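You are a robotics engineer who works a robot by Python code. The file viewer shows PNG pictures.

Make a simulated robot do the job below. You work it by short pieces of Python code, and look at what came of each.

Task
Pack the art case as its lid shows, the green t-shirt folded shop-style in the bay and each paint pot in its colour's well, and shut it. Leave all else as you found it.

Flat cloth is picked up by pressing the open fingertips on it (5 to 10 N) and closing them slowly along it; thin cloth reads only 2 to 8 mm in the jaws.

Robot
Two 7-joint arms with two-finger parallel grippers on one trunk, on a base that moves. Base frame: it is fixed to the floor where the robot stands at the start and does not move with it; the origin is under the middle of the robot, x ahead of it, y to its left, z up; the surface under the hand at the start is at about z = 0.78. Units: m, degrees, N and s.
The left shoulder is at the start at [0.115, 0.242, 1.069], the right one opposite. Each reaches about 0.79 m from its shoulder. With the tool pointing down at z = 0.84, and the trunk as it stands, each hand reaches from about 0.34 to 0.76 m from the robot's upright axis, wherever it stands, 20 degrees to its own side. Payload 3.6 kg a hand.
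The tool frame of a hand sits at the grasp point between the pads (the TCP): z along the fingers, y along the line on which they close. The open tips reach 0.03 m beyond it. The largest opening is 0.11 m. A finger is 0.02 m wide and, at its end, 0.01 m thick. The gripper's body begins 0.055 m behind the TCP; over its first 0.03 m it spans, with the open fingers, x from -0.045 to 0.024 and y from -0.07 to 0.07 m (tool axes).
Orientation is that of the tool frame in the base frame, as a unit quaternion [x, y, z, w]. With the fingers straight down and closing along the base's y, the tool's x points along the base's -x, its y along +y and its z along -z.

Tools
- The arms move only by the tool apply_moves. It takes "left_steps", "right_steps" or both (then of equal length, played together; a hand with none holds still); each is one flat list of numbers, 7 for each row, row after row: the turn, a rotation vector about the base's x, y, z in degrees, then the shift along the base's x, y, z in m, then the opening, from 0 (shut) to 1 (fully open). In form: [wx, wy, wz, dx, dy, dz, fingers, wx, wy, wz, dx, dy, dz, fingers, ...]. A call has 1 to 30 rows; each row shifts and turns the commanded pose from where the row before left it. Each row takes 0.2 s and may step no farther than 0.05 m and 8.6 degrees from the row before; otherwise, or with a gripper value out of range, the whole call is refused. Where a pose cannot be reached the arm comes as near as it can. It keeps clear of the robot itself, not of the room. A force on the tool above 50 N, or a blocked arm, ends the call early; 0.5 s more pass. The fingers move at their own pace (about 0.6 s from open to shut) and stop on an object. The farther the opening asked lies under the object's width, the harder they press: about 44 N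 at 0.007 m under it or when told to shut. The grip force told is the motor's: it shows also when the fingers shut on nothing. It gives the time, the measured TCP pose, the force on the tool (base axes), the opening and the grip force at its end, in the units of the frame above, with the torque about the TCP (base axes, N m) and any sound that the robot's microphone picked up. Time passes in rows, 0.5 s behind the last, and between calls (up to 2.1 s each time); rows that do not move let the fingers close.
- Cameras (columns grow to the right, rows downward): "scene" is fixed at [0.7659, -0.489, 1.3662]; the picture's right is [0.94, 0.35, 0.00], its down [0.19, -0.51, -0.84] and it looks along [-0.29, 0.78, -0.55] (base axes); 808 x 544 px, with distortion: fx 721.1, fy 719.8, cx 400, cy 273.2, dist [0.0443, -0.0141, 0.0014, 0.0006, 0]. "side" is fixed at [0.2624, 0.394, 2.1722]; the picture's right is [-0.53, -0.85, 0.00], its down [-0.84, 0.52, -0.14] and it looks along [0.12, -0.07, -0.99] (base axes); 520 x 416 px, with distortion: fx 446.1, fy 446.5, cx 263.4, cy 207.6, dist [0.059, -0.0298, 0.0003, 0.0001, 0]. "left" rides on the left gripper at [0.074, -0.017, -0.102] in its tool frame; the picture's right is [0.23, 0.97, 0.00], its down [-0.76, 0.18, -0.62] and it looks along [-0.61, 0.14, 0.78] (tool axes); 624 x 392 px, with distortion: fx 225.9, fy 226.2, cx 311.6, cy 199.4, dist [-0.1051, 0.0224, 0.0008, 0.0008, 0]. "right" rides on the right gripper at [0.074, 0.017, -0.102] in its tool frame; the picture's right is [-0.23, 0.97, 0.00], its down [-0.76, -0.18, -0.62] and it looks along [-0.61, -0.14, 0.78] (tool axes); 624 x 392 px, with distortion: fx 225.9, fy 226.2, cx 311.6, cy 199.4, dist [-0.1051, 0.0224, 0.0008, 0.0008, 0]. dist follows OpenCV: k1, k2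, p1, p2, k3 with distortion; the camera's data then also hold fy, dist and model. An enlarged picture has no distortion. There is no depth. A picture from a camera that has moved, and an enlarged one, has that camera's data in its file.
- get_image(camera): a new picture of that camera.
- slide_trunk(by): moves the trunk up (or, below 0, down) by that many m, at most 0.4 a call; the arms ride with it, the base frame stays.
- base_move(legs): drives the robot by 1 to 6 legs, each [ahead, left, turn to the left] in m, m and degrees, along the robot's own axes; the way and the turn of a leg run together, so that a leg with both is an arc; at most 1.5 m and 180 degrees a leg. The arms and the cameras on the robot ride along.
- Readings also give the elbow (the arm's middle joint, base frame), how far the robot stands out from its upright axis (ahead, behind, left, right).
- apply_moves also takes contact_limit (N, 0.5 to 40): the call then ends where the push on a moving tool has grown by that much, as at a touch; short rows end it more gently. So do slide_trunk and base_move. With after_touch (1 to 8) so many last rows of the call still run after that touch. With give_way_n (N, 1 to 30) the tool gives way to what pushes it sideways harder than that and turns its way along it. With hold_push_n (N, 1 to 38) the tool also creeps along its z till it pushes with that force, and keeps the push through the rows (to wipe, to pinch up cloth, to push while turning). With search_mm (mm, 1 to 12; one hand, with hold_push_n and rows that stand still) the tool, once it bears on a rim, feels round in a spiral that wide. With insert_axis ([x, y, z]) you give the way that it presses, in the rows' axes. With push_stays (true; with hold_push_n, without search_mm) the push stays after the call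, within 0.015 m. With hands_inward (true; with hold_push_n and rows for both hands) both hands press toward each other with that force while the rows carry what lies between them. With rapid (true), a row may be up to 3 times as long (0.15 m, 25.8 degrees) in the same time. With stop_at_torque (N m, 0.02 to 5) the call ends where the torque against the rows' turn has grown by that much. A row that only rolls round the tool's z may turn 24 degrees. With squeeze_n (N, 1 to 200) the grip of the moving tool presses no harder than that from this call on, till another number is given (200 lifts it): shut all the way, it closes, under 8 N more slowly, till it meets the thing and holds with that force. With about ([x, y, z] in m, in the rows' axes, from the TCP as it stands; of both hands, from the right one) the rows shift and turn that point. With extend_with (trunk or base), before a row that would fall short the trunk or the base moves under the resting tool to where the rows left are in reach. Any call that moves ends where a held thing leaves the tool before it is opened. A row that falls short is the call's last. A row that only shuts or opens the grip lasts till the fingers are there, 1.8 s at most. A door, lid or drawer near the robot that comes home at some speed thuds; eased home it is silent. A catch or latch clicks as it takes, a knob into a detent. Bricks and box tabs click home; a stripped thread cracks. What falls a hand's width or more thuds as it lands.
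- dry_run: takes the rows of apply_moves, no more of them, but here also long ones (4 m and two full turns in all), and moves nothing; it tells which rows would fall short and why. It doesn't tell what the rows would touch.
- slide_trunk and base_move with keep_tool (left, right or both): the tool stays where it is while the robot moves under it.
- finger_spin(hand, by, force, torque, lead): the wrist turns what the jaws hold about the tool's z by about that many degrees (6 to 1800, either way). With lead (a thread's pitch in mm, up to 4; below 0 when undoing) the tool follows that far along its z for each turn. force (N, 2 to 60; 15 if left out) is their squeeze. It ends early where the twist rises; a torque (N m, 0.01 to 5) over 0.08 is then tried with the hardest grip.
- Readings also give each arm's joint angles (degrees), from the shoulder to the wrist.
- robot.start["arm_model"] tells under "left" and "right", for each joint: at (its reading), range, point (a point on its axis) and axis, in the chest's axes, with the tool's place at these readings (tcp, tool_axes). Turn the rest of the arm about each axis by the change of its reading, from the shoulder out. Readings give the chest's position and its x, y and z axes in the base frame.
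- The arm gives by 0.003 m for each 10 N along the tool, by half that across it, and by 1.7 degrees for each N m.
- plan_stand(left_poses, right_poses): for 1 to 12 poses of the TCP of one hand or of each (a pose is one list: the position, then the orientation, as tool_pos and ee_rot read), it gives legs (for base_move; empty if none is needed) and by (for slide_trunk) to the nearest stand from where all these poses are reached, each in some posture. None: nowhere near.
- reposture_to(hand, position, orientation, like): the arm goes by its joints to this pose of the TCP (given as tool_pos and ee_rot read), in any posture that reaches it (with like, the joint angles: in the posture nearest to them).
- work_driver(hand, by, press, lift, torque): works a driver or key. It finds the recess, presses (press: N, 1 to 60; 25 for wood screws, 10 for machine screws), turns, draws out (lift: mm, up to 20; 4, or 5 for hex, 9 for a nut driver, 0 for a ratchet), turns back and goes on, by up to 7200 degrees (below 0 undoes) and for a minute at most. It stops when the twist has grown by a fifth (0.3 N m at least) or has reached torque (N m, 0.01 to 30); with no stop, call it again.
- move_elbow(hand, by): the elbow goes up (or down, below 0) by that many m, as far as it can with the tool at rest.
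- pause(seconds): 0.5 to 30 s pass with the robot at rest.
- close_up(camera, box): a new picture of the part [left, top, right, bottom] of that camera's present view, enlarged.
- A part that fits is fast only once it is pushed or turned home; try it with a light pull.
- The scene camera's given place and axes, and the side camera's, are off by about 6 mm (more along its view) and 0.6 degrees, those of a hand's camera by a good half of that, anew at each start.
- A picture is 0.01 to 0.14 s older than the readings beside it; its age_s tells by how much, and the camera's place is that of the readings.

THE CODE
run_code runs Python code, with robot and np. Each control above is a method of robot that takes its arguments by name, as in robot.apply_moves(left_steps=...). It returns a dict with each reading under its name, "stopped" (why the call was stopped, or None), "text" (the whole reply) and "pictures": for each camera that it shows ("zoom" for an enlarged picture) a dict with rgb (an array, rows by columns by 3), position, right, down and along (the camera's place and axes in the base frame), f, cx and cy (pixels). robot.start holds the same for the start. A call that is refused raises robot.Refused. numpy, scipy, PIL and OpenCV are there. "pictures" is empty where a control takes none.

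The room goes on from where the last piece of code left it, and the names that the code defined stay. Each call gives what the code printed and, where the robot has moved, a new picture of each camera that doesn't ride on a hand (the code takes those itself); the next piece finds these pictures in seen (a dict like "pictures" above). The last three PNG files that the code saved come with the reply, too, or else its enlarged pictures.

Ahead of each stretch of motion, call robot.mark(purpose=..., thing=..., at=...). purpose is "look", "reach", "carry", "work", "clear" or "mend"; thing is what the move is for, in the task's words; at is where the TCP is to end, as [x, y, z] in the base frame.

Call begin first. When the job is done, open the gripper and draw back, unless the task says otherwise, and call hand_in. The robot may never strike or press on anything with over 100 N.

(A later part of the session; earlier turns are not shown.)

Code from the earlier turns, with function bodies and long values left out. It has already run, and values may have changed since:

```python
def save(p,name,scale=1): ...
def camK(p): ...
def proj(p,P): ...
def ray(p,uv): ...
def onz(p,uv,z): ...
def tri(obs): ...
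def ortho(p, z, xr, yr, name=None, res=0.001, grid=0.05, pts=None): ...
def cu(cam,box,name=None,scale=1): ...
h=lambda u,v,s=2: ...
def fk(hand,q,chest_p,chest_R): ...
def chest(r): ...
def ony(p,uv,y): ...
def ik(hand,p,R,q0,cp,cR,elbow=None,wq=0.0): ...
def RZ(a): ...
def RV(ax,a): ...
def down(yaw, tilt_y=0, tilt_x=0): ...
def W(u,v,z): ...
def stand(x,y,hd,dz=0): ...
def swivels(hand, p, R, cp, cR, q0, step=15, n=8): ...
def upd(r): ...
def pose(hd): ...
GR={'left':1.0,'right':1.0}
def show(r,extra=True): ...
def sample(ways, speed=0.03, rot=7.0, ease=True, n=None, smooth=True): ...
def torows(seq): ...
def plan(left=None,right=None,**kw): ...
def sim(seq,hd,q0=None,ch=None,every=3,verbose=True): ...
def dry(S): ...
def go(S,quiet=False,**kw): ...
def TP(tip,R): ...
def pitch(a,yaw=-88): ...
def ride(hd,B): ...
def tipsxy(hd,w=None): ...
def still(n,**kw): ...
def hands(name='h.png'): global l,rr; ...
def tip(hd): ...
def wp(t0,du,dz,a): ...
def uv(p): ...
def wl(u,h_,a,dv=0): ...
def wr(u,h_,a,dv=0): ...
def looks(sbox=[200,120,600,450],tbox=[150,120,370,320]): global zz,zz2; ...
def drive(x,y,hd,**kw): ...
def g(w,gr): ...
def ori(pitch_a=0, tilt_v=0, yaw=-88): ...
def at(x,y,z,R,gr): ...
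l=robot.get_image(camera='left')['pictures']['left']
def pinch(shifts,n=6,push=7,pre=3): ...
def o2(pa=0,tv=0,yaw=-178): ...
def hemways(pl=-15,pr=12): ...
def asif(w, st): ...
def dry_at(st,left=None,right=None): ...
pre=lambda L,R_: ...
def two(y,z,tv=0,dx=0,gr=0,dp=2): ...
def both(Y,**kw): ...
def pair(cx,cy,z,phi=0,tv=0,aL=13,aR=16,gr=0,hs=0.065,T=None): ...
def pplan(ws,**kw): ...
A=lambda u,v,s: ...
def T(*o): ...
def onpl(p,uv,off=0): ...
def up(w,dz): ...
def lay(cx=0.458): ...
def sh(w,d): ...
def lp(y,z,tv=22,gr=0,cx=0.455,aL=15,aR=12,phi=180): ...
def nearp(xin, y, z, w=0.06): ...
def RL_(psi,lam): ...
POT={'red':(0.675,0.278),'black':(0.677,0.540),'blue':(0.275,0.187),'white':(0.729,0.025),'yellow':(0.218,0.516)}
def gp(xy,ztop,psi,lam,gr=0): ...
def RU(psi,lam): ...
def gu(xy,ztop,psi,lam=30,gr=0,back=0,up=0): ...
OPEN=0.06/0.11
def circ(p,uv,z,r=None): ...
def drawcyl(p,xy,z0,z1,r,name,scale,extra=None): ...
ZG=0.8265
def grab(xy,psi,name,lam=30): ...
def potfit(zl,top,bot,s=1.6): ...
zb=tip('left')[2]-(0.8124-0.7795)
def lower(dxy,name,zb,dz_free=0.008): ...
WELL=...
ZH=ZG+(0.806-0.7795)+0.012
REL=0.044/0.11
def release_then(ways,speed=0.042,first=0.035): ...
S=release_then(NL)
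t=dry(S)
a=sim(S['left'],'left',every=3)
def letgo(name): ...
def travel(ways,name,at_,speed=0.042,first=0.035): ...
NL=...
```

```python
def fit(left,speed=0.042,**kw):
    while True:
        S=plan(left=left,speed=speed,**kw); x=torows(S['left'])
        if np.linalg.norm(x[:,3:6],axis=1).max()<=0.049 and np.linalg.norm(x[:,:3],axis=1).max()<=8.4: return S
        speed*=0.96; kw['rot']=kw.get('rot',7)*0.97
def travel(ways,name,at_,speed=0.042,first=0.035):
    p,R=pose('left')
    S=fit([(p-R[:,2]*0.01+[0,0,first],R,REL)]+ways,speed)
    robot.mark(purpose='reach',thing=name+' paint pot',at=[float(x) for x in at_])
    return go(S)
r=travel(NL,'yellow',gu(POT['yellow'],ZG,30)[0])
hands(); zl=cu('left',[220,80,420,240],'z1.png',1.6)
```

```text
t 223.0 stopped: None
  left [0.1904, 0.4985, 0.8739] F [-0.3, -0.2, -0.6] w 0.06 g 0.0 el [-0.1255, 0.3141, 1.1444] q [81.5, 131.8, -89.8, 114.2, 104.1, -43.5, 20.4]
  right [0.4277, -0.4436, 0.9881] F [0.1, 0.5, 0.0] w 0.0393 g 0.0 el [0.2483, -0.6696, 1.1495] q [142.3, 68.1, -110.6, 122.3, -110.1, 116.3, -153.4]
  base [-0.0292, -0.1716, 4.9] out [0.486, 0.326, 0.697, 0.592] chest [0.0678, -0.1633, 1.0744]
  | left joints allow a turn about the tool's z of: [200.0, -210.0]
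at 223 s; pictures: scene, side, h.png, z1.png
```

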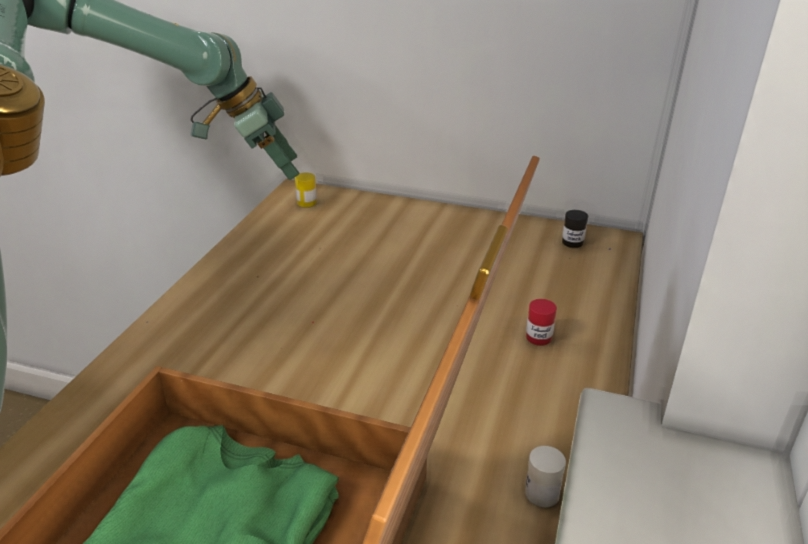

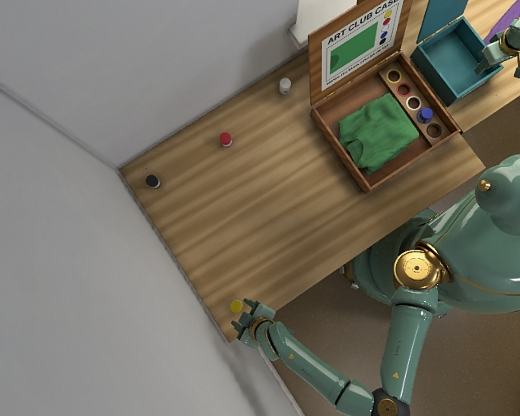

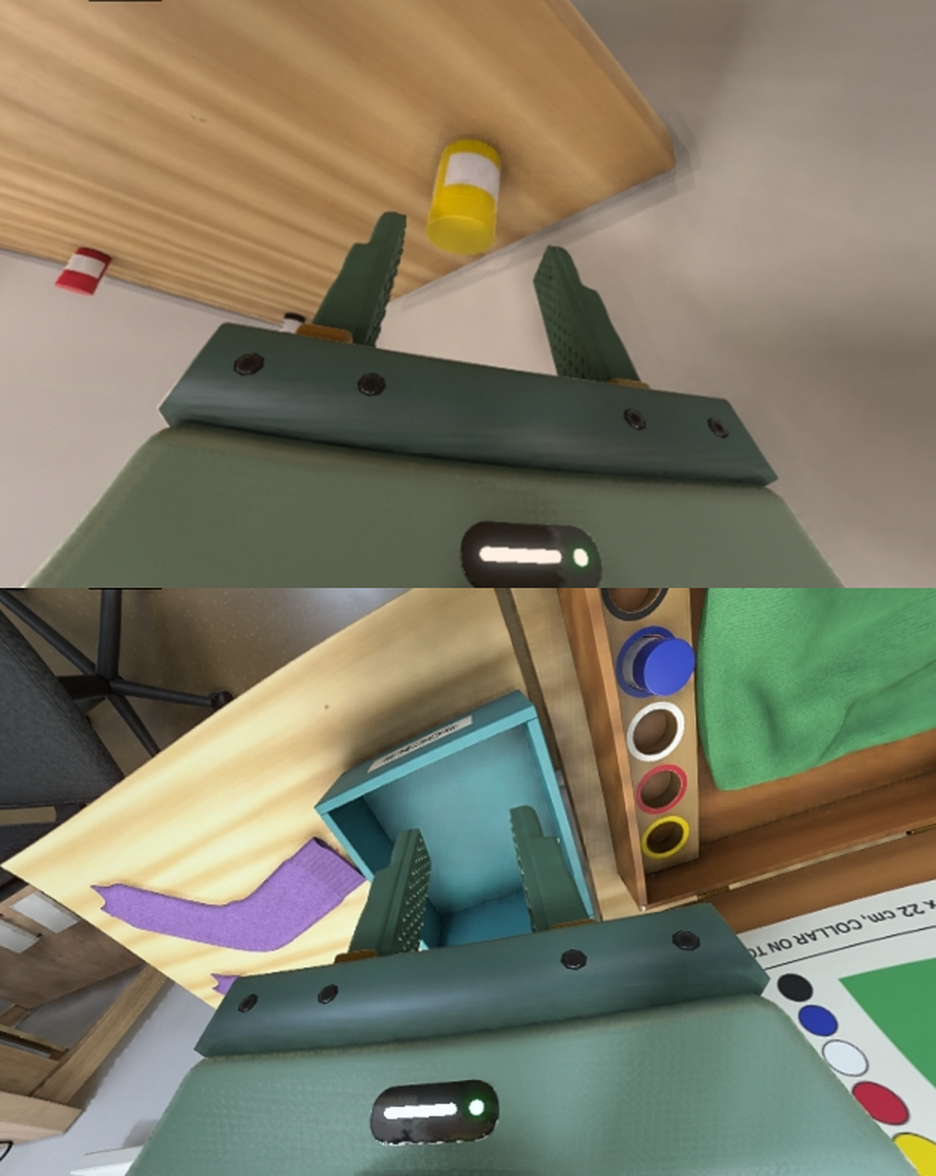

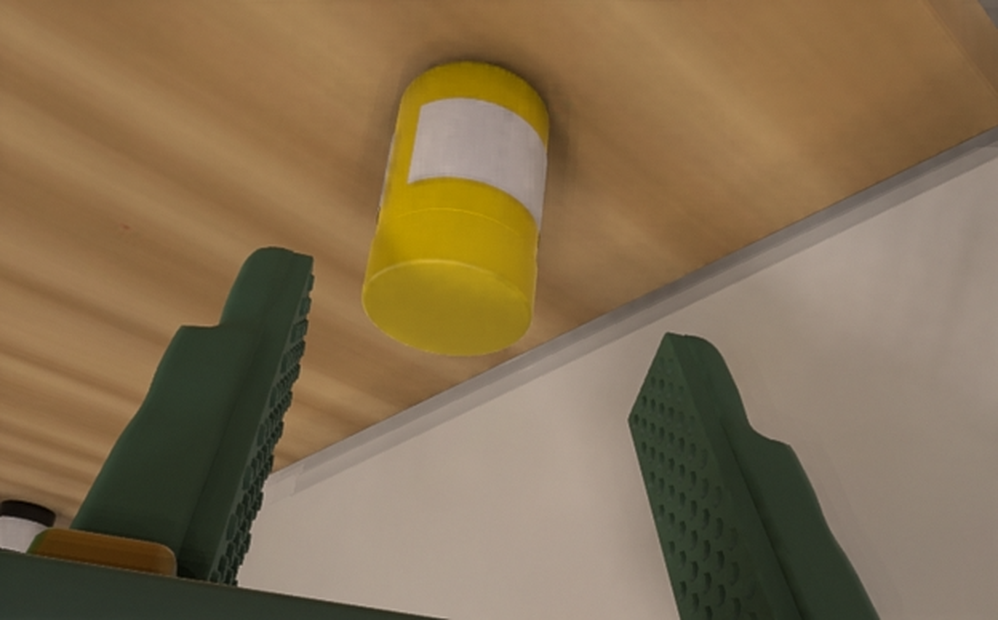

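```python
def locate(zl,top,bot,psi):
    a,b=potfit(zl,top,bot); print(a,b)
    d=np.array([np.cos(np.radians(psi)),np.sin(np.radians(psi))]); s=np.array([-d[1],d[0]])
    xy=0.5*(a[0][:2]+b[0])-0.0031*s-0.0008*d
    print('pot at',xy); return xy
xy=locate(zl,[(362,296),(385,270),(440,260),(495,273),(532,312),(512,345),(460,355),(405,345),(373,322)],[(400,103),(415,77),(445,63),(480,62),(520,78),(546,108)],30)
r=grab(xy,30,'yellow')
GZ=tip('left')[2]; print(tip('left'))
zl=cu('left',[220,80,420,240],'z1.png',1.6)
```

```text
(array([0.2225, 0.5158, 0.018 ]), 0.0005) (array([0.2211, 0.5144]), 0.0003)
pot at [0.2227 0.512 ]
t 226.5 stopped: None
  left [0.2108, 0.5075, 0.8381] F [-0.6, -0.1, 0.4] w 0.0336 g 16.7 el [-0.1006, 0.3387, 1.1295] q [81.9, 125.4, -94.1, 110.4, 97.8, -39.4, 23.7]
  right [0.4277, -0.4436, 0.9881] F [0.9, -0.3, -0.2] w 0.0393 g 0.0 el [0.2478, -0.6714, 1.1455] q [142.4, 68.1, -110.5, 122.3, -110.1, 116.4, -153.4]
  base [-0.0292, -0.1716, 4.9] out [0.486, 0.326, 0.703, 0.592] chest [0.0679, -0.1632, 1.0741]
  | left joints allow a turn about the tool's z of: [190.0, -210.0]
[0.2238 0.515  0.8121]
at 227 s; pictures: scene, side, z1.png
```

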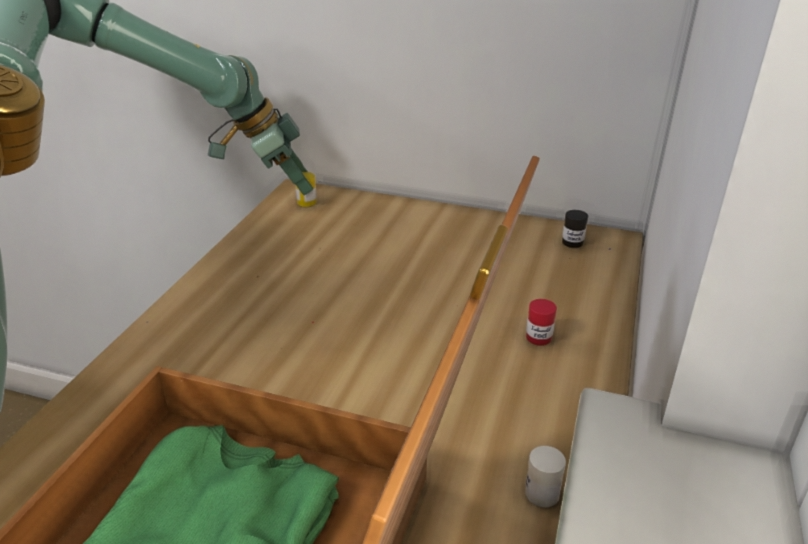

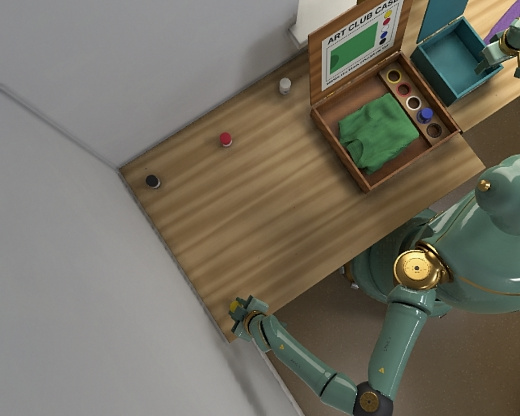

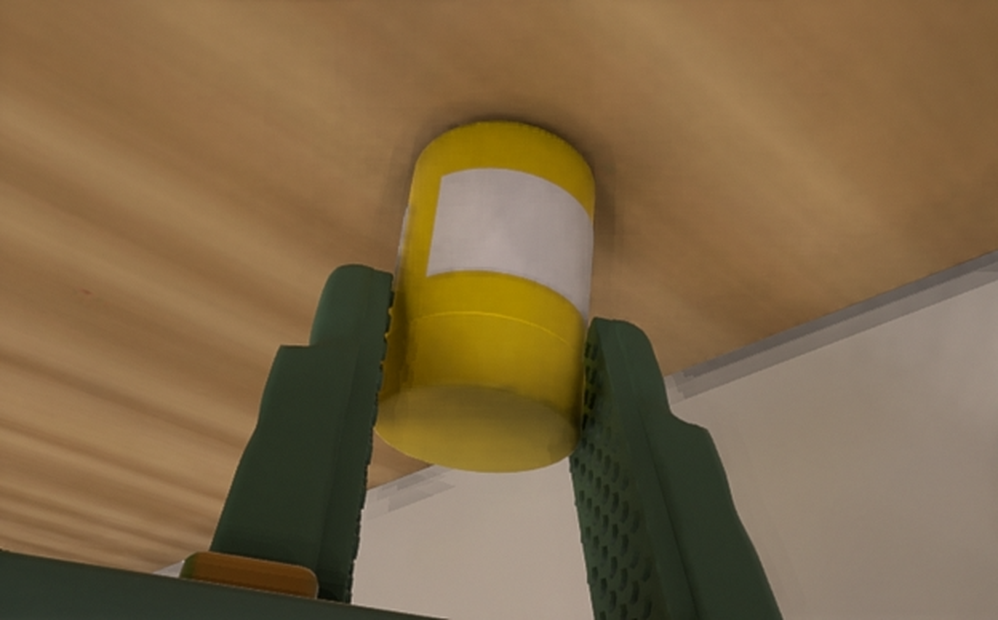

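```python
def inhand(zl,bot,psi):
    b=circ(zl,np.array(bot)/1.6,0.7795,0.017)[0]; d=np.array([np.cos(np.radians(psi)),np.sin(np.radians(psi))]); s=np.array([-d[1],d[0]])
    e=b-tip('left')[:2]; print('in hand along',e@d,'lateral',e@s); return float(e@d)
def hover(c,psi,a,lam=30):
    d=np.array([np.cos(np.radians(psi)),np.sin(np.radians(psi))])
    return gu(np.array(WELL[c])-(a+0.002)*d,ZH,psi,lam)
aa=inhand(zl,[(417,162),(440,134),(475,121),(515,122),(560,139),(592,175)],30)
Hv=hover('yellow',-45,aa)
NL=[gu((0.235,0.50),0.875,28),gu((0.37,0.33),0.905,10),gu((0.465,0.10),0.925,-15),gu((0.53,-0.12),0.92,-35),gu((0.568,-0.265),0.895,-44),Hv]
S=fit(NL)
t=dry(S); print(len(S['left']),t)
a=sim(S['left'],'left',every=4); print('max el y',max(x[2][3][1] for x in a))
if t.startswith('every'):
    robot.mark(purpose='carry',thing='yellow paint pot',at=[float(x) for x in Hv[0]])
    r=go(S)
    hands(); zl=cu('left',[220,60,420,220],'z1.png',1.6); zr=cu('right',[390,110,510,220],'z2.png',1.6)
```

```text
in hand along -0.0035891140702521904 lateral 0.002764043648737465
26 every row is in reach
   l 0 [0.2135 0.5048 0.8542] [ 81. 126. -91. 111. 100. -42.  23.] err 0.000 el [-0.1042  0.3343  1.1339] wr [0.1308 0.4581 1.0188]
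   l 4 [0.2883 0.4211 0.9072] [ 77. 122. -74. 123. 101. -54.  35.] err 0.000 el [-0.0786  0.3471  1.1437] wr [0.1984 0.3906 1.0718]
   l 8 [0.3828 0.2788 0.9232] [ 75. 100. -58. 133.  97. -75.  59.] err 0.000 el [0.0233 0.3884 1.0962] wr [0.2881 0.2717 1.0877]
   l 12 [0.4433 0.1287 0.9366] [ 84.  68. -59. 133. 101. -99.  75.] err 0.000 el [0.1767 0.3698 1.032 ] wr [0.3505 0.1488 1.1011]
   l 16 [ 0.4937 -0.0243  0.9351] [  90.   39.  -66.  120.   98. -105.   77.] err 0.000 el [0.3044 0.2736 1.0112] wr [0.4089 0.0185 1.0997]
   l 20 [ 0.5376 -0.1821  0.9255] [  91.   11.  -69.   96.   91. -101.   66.] err 0.000 el [0.3666 0.1362 1.003 ] wr [ 0.4639 -0.1222  1.09  ]
   l 24 [ 0.5694 -0.2819  0.877 ] [ 89.  -8. -71.  69.  82. -89.  48.] err 0.000 el [0.3655 0.0349 0.9892] wr [ 0.5022 -0.2148  1.0415]
max el y 0.39225982133038073
t 232.0 stopped: None
  left [0.5679, -0.2836, 0.8751] F [-1.0, 0.1, -0.8] w 0.0336 g 17.3 el [0.3618, 0.0316, 0.9824] q [86.8, -8.4, -69.1, 69.4, 79.8, -90.7, 47.5]
  right [0.4279, -0.4437, 0.988] F [0.2, 0.0, 0.1] w 0.0393 g 0.2 el [0.2479, -0.6711, 1.1476] q [142.2, 68.1, -110.6, 122.2, -110.1, 116.2, -153.3]
  base [-0.0292, -0.1716, 4.9] out [0.624, 0.326, 0.302, 0.592] chest [0.0675, -0.1645, 1.0748]
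  | left joints allow a turn about the tool's z of: [220.0, -130.0]
at 232 s; pictures: scene, side, h.png, z1.png, z2.png
```

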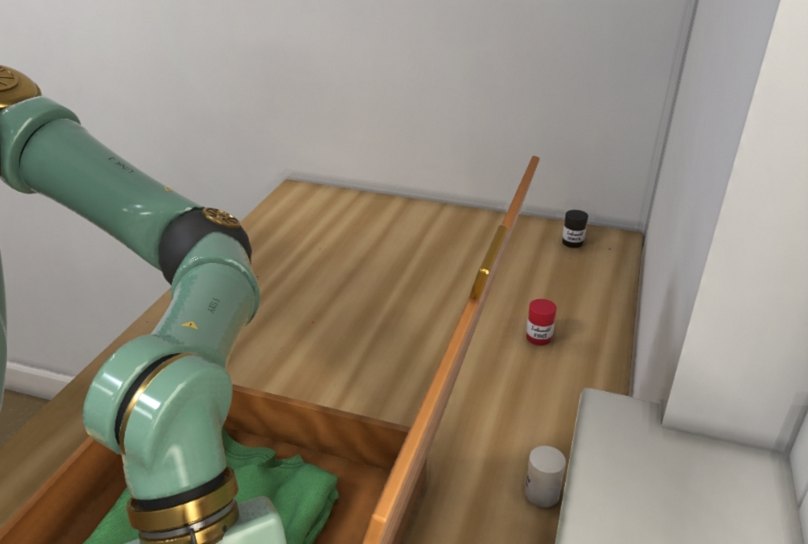

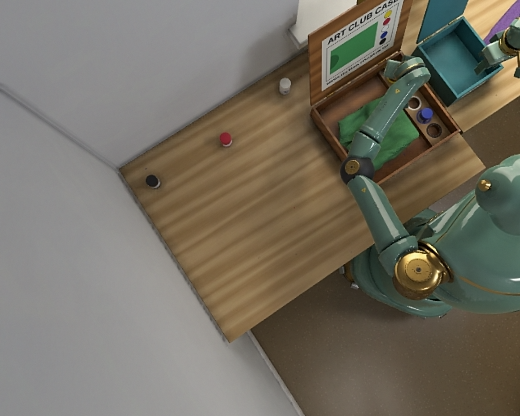

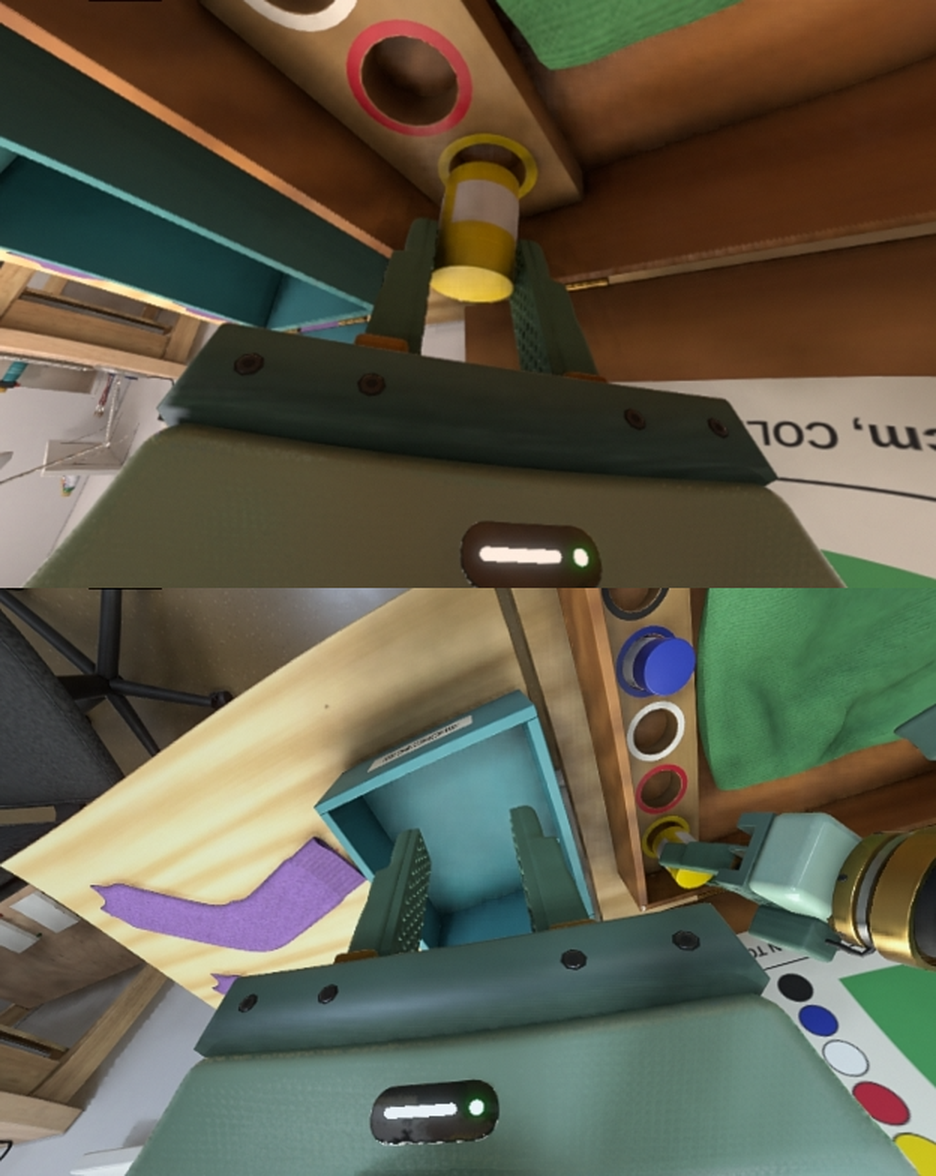

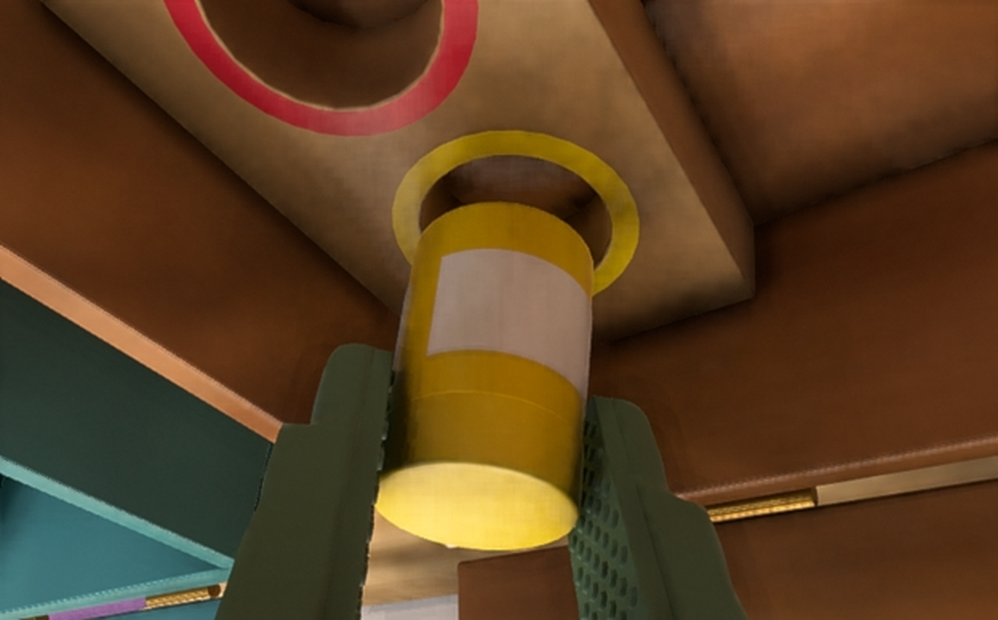

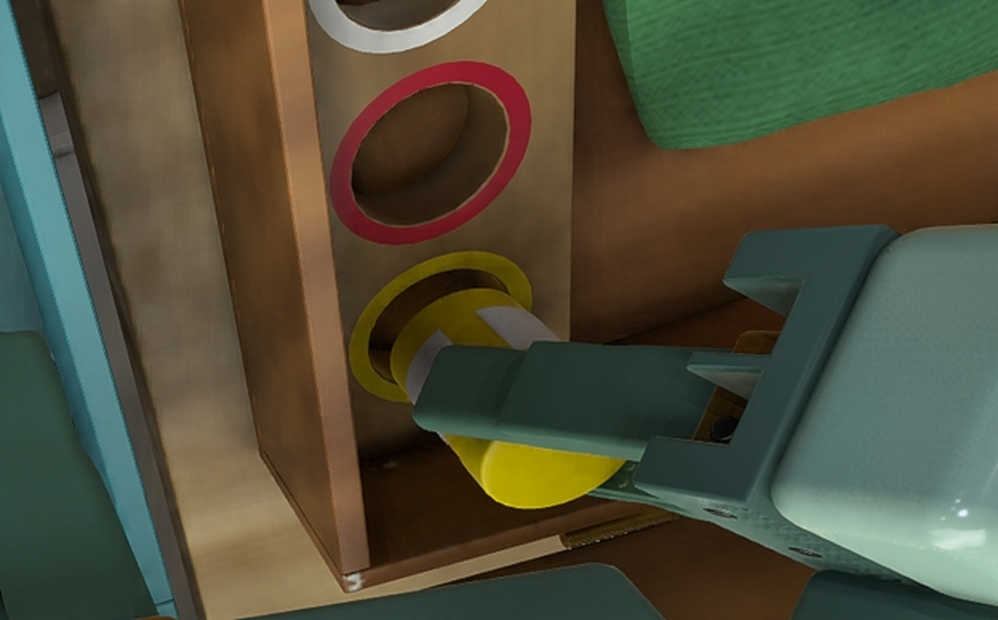

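```python
def offs(Lbot,Lring,Rbot=None,Rring=None,Rtop=None):
    zb=tip('left')[2]-(GZ-0.7795); print('pot bottom z',zb)
    out=[]
    a=circ(zl,np.array(Lring)/1.6,0.806); b=circ(zl,np.array(Lbot)/1.6,zb,0.017); print('L',a,b); out.append(a[0][:2]-b[0])
    if Rring is not None:
        a=circ(zr,np.array(Rring)/1.6,0.806)
        if Rbot is not None:
            b=circ(zr,np.array(Rbot)/1.6,zb,0.017); print('R',a,b); out.append(a[0][:2]-b[0])
        if Rtop is not None:
            b=circ(zr,np.array(Rtop)/1.6,zb+0.05); print('Rtop',a,b); out.append(a[0][:2]-b[0][:2])
    print(out); return zb,np.array(out)
zb,o=offs([(418,242),(440,215),(475,202),(515,202),(560,219),(591,255)],[(392,212),(410,170),(452,140),(505,130),(560,138),(612,168),(638,218),(628,262),(598,292),(405,255)],
          [(391,365),(398,338),(420,312),(450,294),(480,288),(508,294)],[(349,350),(360,315),(392,280),(435,257),(475,251),(512,262),(532,295),(358,380),(385,399)])
if np.abs(o[0]-o[1]).max()<0.0025:
    r=lower(o.mean(0),'yellow',zb)
    zl=cu('left',[220,60,420,220],'z1.png',1.6); zr=cu('right',[390,110,510,220],'z2.png',1.6)
```

```text
pot bottom z 0.8165259827399045
L (array([ 0.5807, -0.2887,  0.0245]), 0.0001) (array([ 0.5784, -0.2887]), 0.0002)
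R (array([ 0.581 , -0.292 ,  0.0239]), 0.0002) (array([ 0.5794, -0.2919]), 0.0001)
[array([0.0023, 0.    ]), array([ 0.0016, -0.0001])]
t 234.3 stopped: stopped in row 8 (left hand): the force on the tool changed by as much as was asked; the commanded pose now lies on the row's line, as far along as the tool got
  left [0.5719, -0.2826, 0.8462] F [0.3, 0.1, -1.0] w 0.0336 g 17.3 el [0.3587, 0.0324, 0.9649] q [84.0, -8.5, -70.2, 67.5, 76.5, -86.9, 44.8]
  right [0.4278, -0.4438, 0.988] F [-0.9, -0.4, 0.8] w 0.0393 g 0.0 el [0.2487, -0.6685, 1.1448] q [142.2, 68.1, -110.6, 122.2, -110.1, 116.2, -153.3]
  base [-0.0292, -0.1716, 4.9] out [0.627, 0.326, 0.302, 0.592] chest [0.0674, -0.1645, 1.0748]
  | left joints allow a turn about the tool's z of: [220.0, -140.0]
  | stopped in row 8 (left hand): the force on the tool changed by as much as was asked; the commanded pose now lies on the row's line, as far along as the tool got
pot bottom z 0.7876259827399045 tip [ 0.5825 -0.2933  0.8203]
at 234 s; pictures: scene, side, z1.png, z2.png
```

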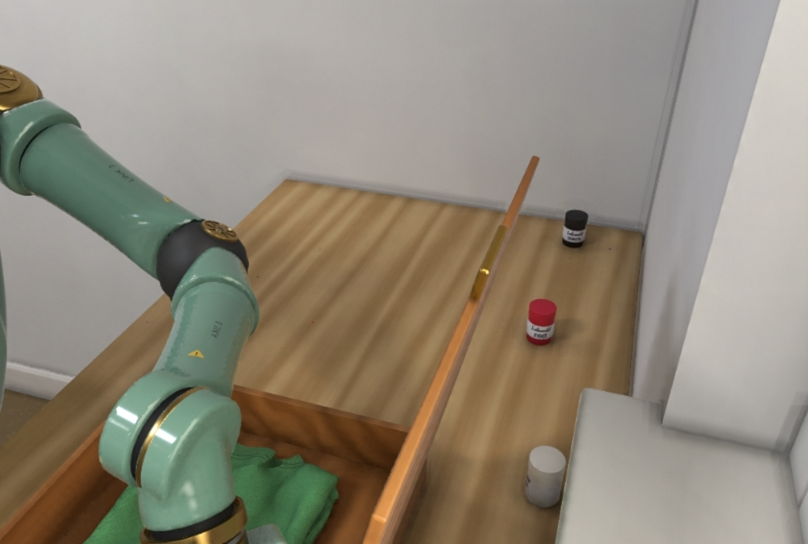

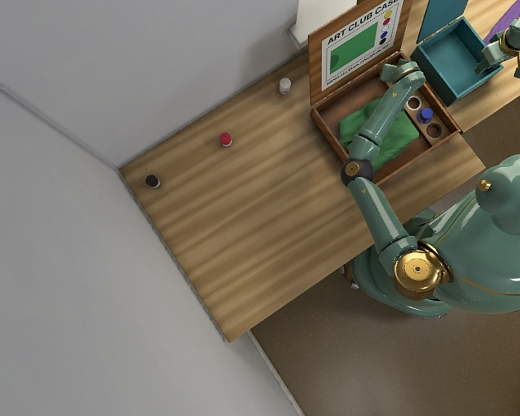

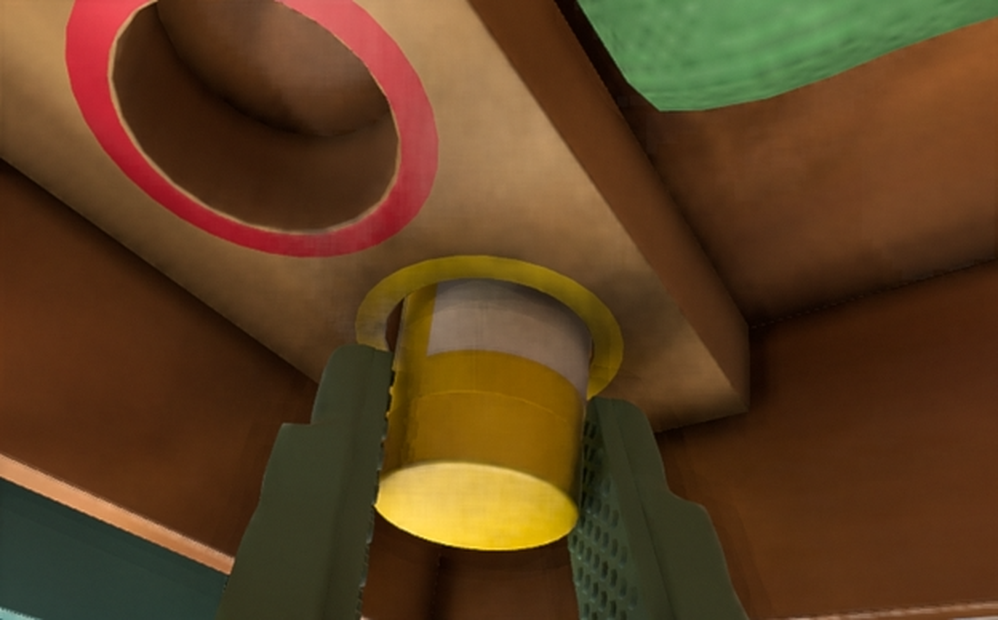

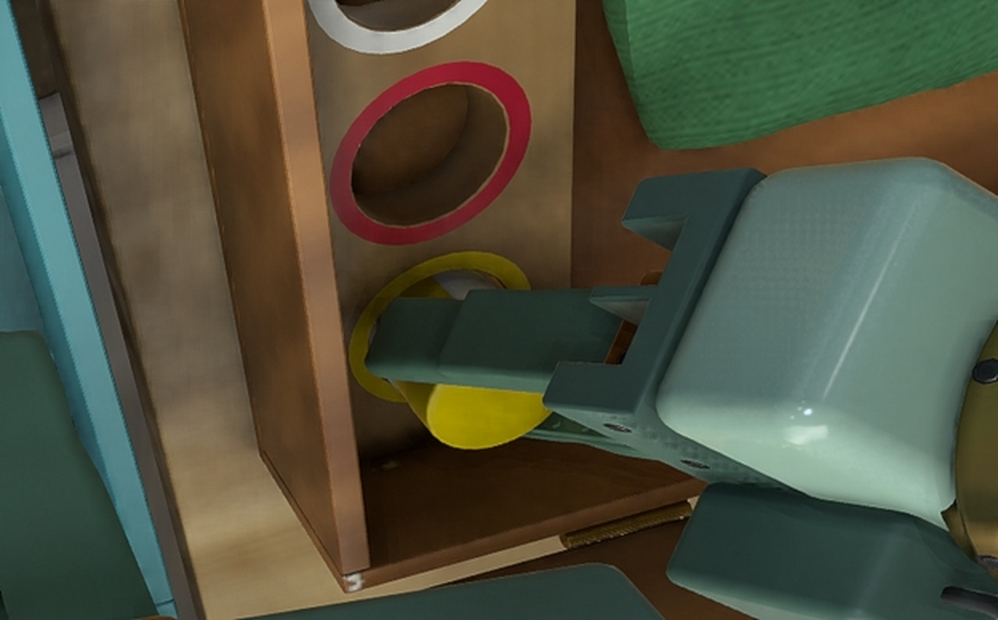

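```python
REL=0.041/0.11
letgo('yellow')
WELL.update({'yellow':(0.579,-0.2907),'red':(0.525,-0.2922),'white':(0.471,-0.2938)})
NL=[gu((0.555,-0.18),0.91,-38,gr=OPEN),gu((0.56,0.0),0.915,-22,gr=OPEN),gu((0.605,0.18),0.90,-6,gr=OPEN),gu((0.677,0.276),ZG,2,gr=OPEN,back=0.04)]
r=travel(NL,'red',gu(POT['red'],ZG,2)[0])
hands(); zl=cu('left',[220,80,420,240],'z1.png',1.6)
```

```text
opened 0.0415 None
t 239.3 stopped: None
  left [0.6444, 0.2745, 0.874] F [0.0, -0.3, -0.7] w 0.0602 g 0.0 el [0.2658, 0.3074, 0.989] q [80.3, 45.9, -51.1, 71.3, 85.1, -87.4, 39.9]
  right [0.428, -0.4436, 0.9879] F [-0.6, 0.6, 0.5] w 0.0393 g 0.0 el [0.2487, -0.6685, 1.1448] q [142.3, 68.1, -110.6, 122.2, -110.1, 116.2, -153.4]
  base [-0.0292, -0.1716, 4.9] out [0.734, 0.326, 0.525, 0.592] chest [0.0676, -0.1643, 1.0747]
  | left joints allow a turn about the tool's z of: [210.0, -130.0]
at 239 s; pictures: scene, side, h.png, z1.png
```

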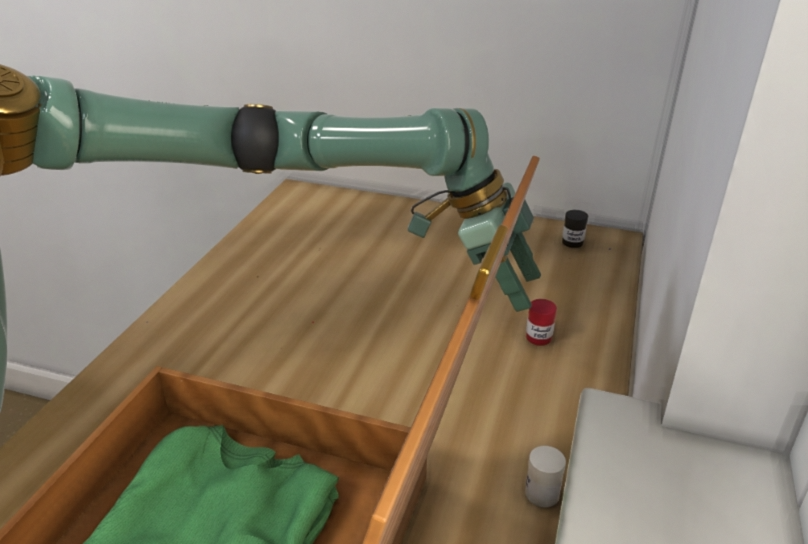

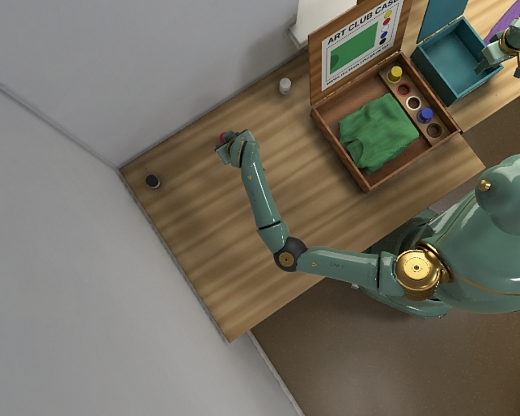

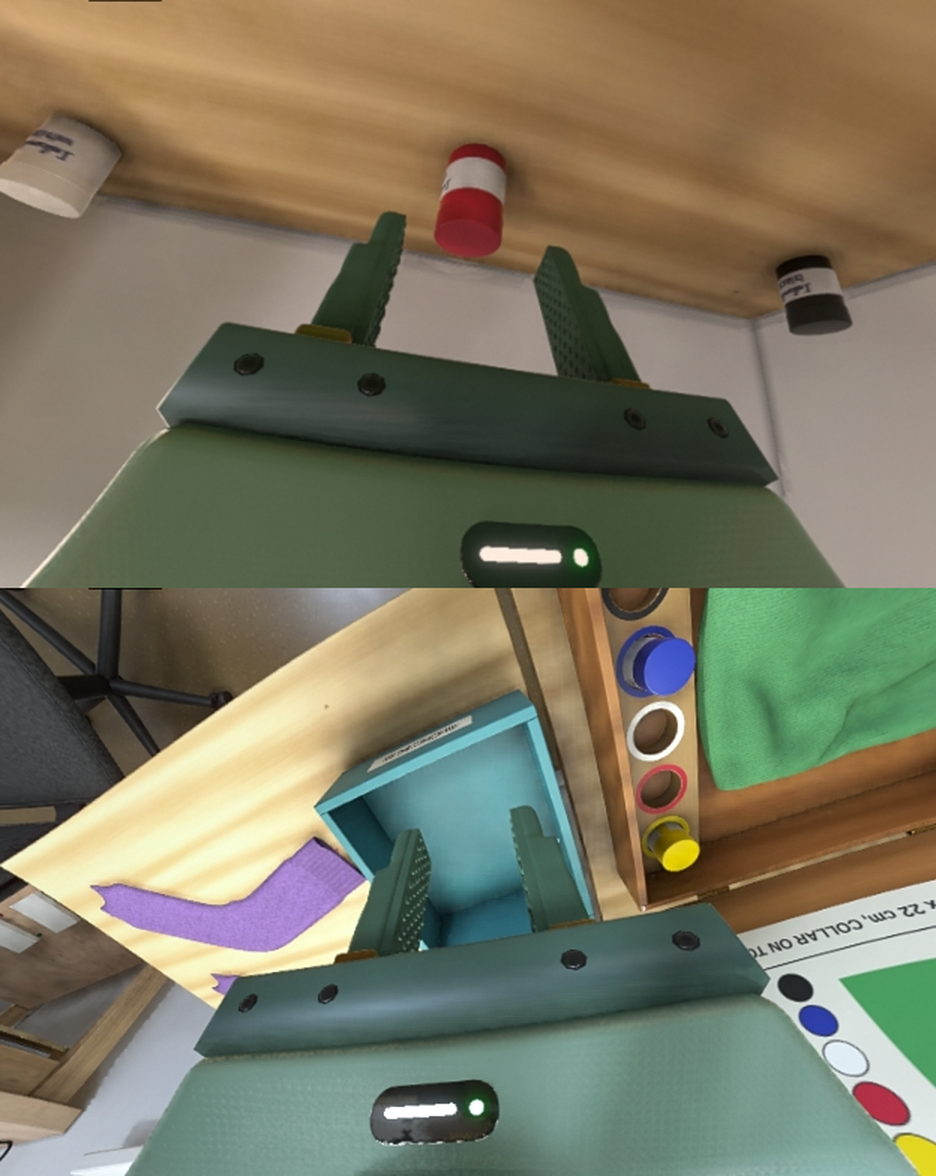

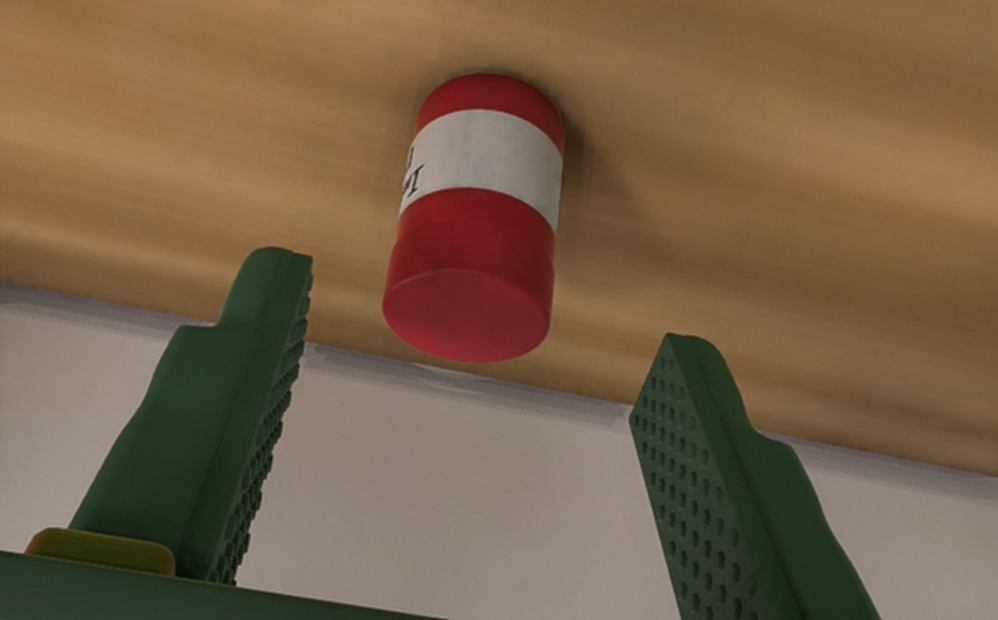

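```python
LP_red=l
xy=locate(zl,[(382,305),(403,279),(458,269),(513,282),(550,321),(530,352),(478,362),(424,352),(392,331)],[(418,113),(433,88),(463,74),(498,73),(536,88),(562,117)],2)
r=grab(xy,2,'red')
GZ=tip('left')[2]; print(tip('left'))
zl=cu('left',[220,80,420,240],'z1.png',1.6)
```

```text
(array([0.6814, 0.2805, 0.0179]), 0.0002) (array([0.6795, 0.2799]), 0.0003)
pot at [0.6798 0.2771]
t 242.5 stopped: None
  left [0.6652, 0.2773, 0.8385] F [-0.3, 0.4, 2.0] w 0.0334 g 16.6 el [0.2827, 0.2843, 0.9794] q [79.4, 40.8, -51.3, 61.7, 80.9, -81.1, 33.2]
  right [0.4278, -0.4437, 0.988] F [0.4, -0.1, 0.0] w 0.0393 g 0.1 el [0.2487, -0.6685, 1.1448] q [142.2, 68.1, -110.6, 122.2, -110.1, 116.2, -153.3]
  base [-0.0292, -0.1716, 4.9] out [0.755, 0.326, 0.503, 0.592] chest [0.0673, -0.1644, 1.0748]
  | left joints allow a turn about the tool's z of: [200.0, -140.0]
[0.6801 0.2779 0.8125]
at 243 s; pictures: scene, side, z1.png
```

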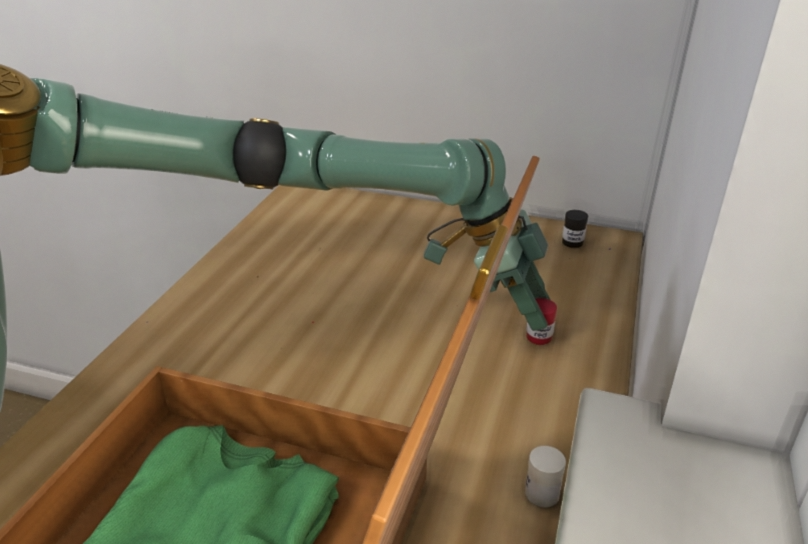

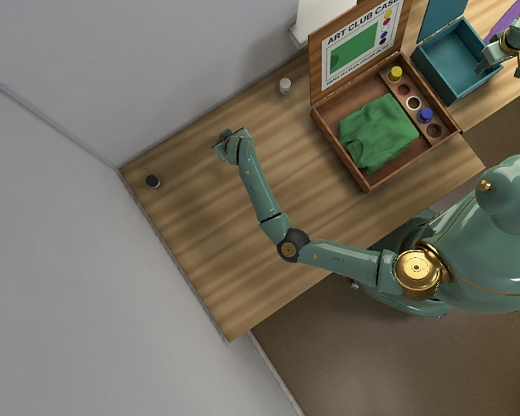

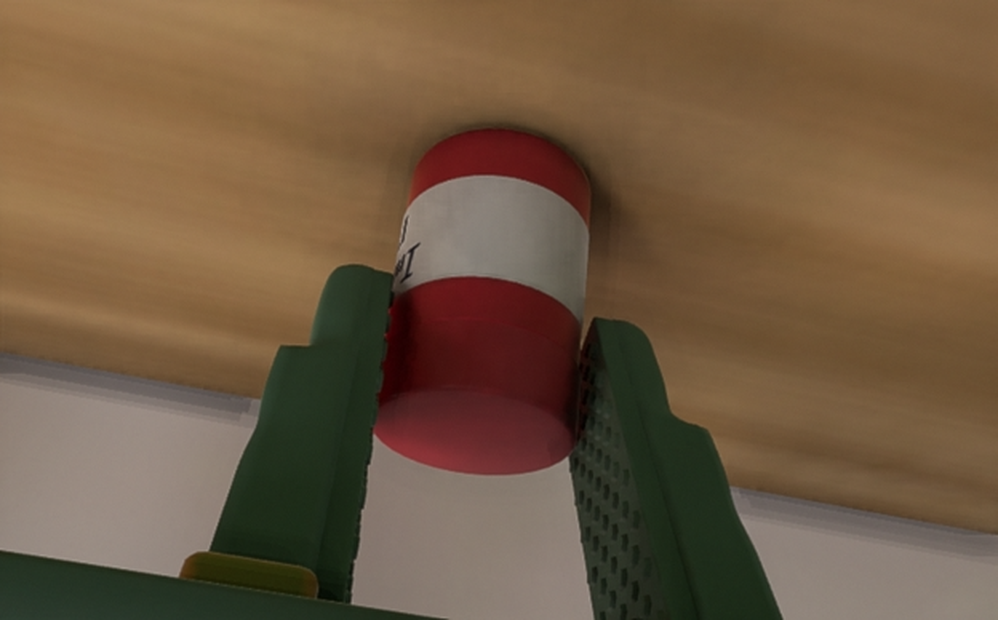

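```python
aa=inhand(zl,[(415,172),(437,143),(472,129),(512,129),(555,145),(588,180)],2)
Hv=hover('red',-45,aa)
NL=[gu((0.665,0.268),0.872,1),gu((0.585,0.15),0.912,-10),gu((0.535,-0.01),0.925,-25),gu((0.522,-0.16),0.915,-37),gu((0.523,-0.268),0.895,-44),Hv]
S=fit(NL)
t=dry(S); print(len(S['left']),t)
if t.startswith('every'):
    robot.mark(purpose='carry',thing='red paint pot',at=[float(x) for x in Hv[0]])
    r=go(S)
    hands(); zl=cu('left',[220,60,420,220],'z1.png',1.6); zr=cu('right',[390,80,510,190],'z2.png',1.6)
```

```text
in hand along 0.001170749227862115 lateral 0.0033502898373928766
19 every row is in reach
t 246.5 stopped: None
  left [0.514, -0.2839, 0.8778] F [-0.1, -0.4, 0.1] w 0.0334 g 16.4 el [0.3569, 0.0511, 0.9699] q [85.1, -4.5, -72.1, 84.8, 80.5, -96.8, 61.4]
  right [0.4279, -0.4438, 0.988] F [0.0, 0.0, 0.0] w 0.0393 g 0.1 el [0.2482, -0.6726, 1.1465] q [142.1, 68.1, -110.6, 122.2, -110.1, 116.1, -153.3]
  base [-0.0292, -0.1716, 4.9] out [0.57, 0.326, 0.299, 0.592] chest [0.0659, -0.1649, 1.076]
  | left joints allow a turn about the tool's z of: [230.0, -120.0]
at 247 s; pictures: scene, side, h.png, z1.png, z2.png
```

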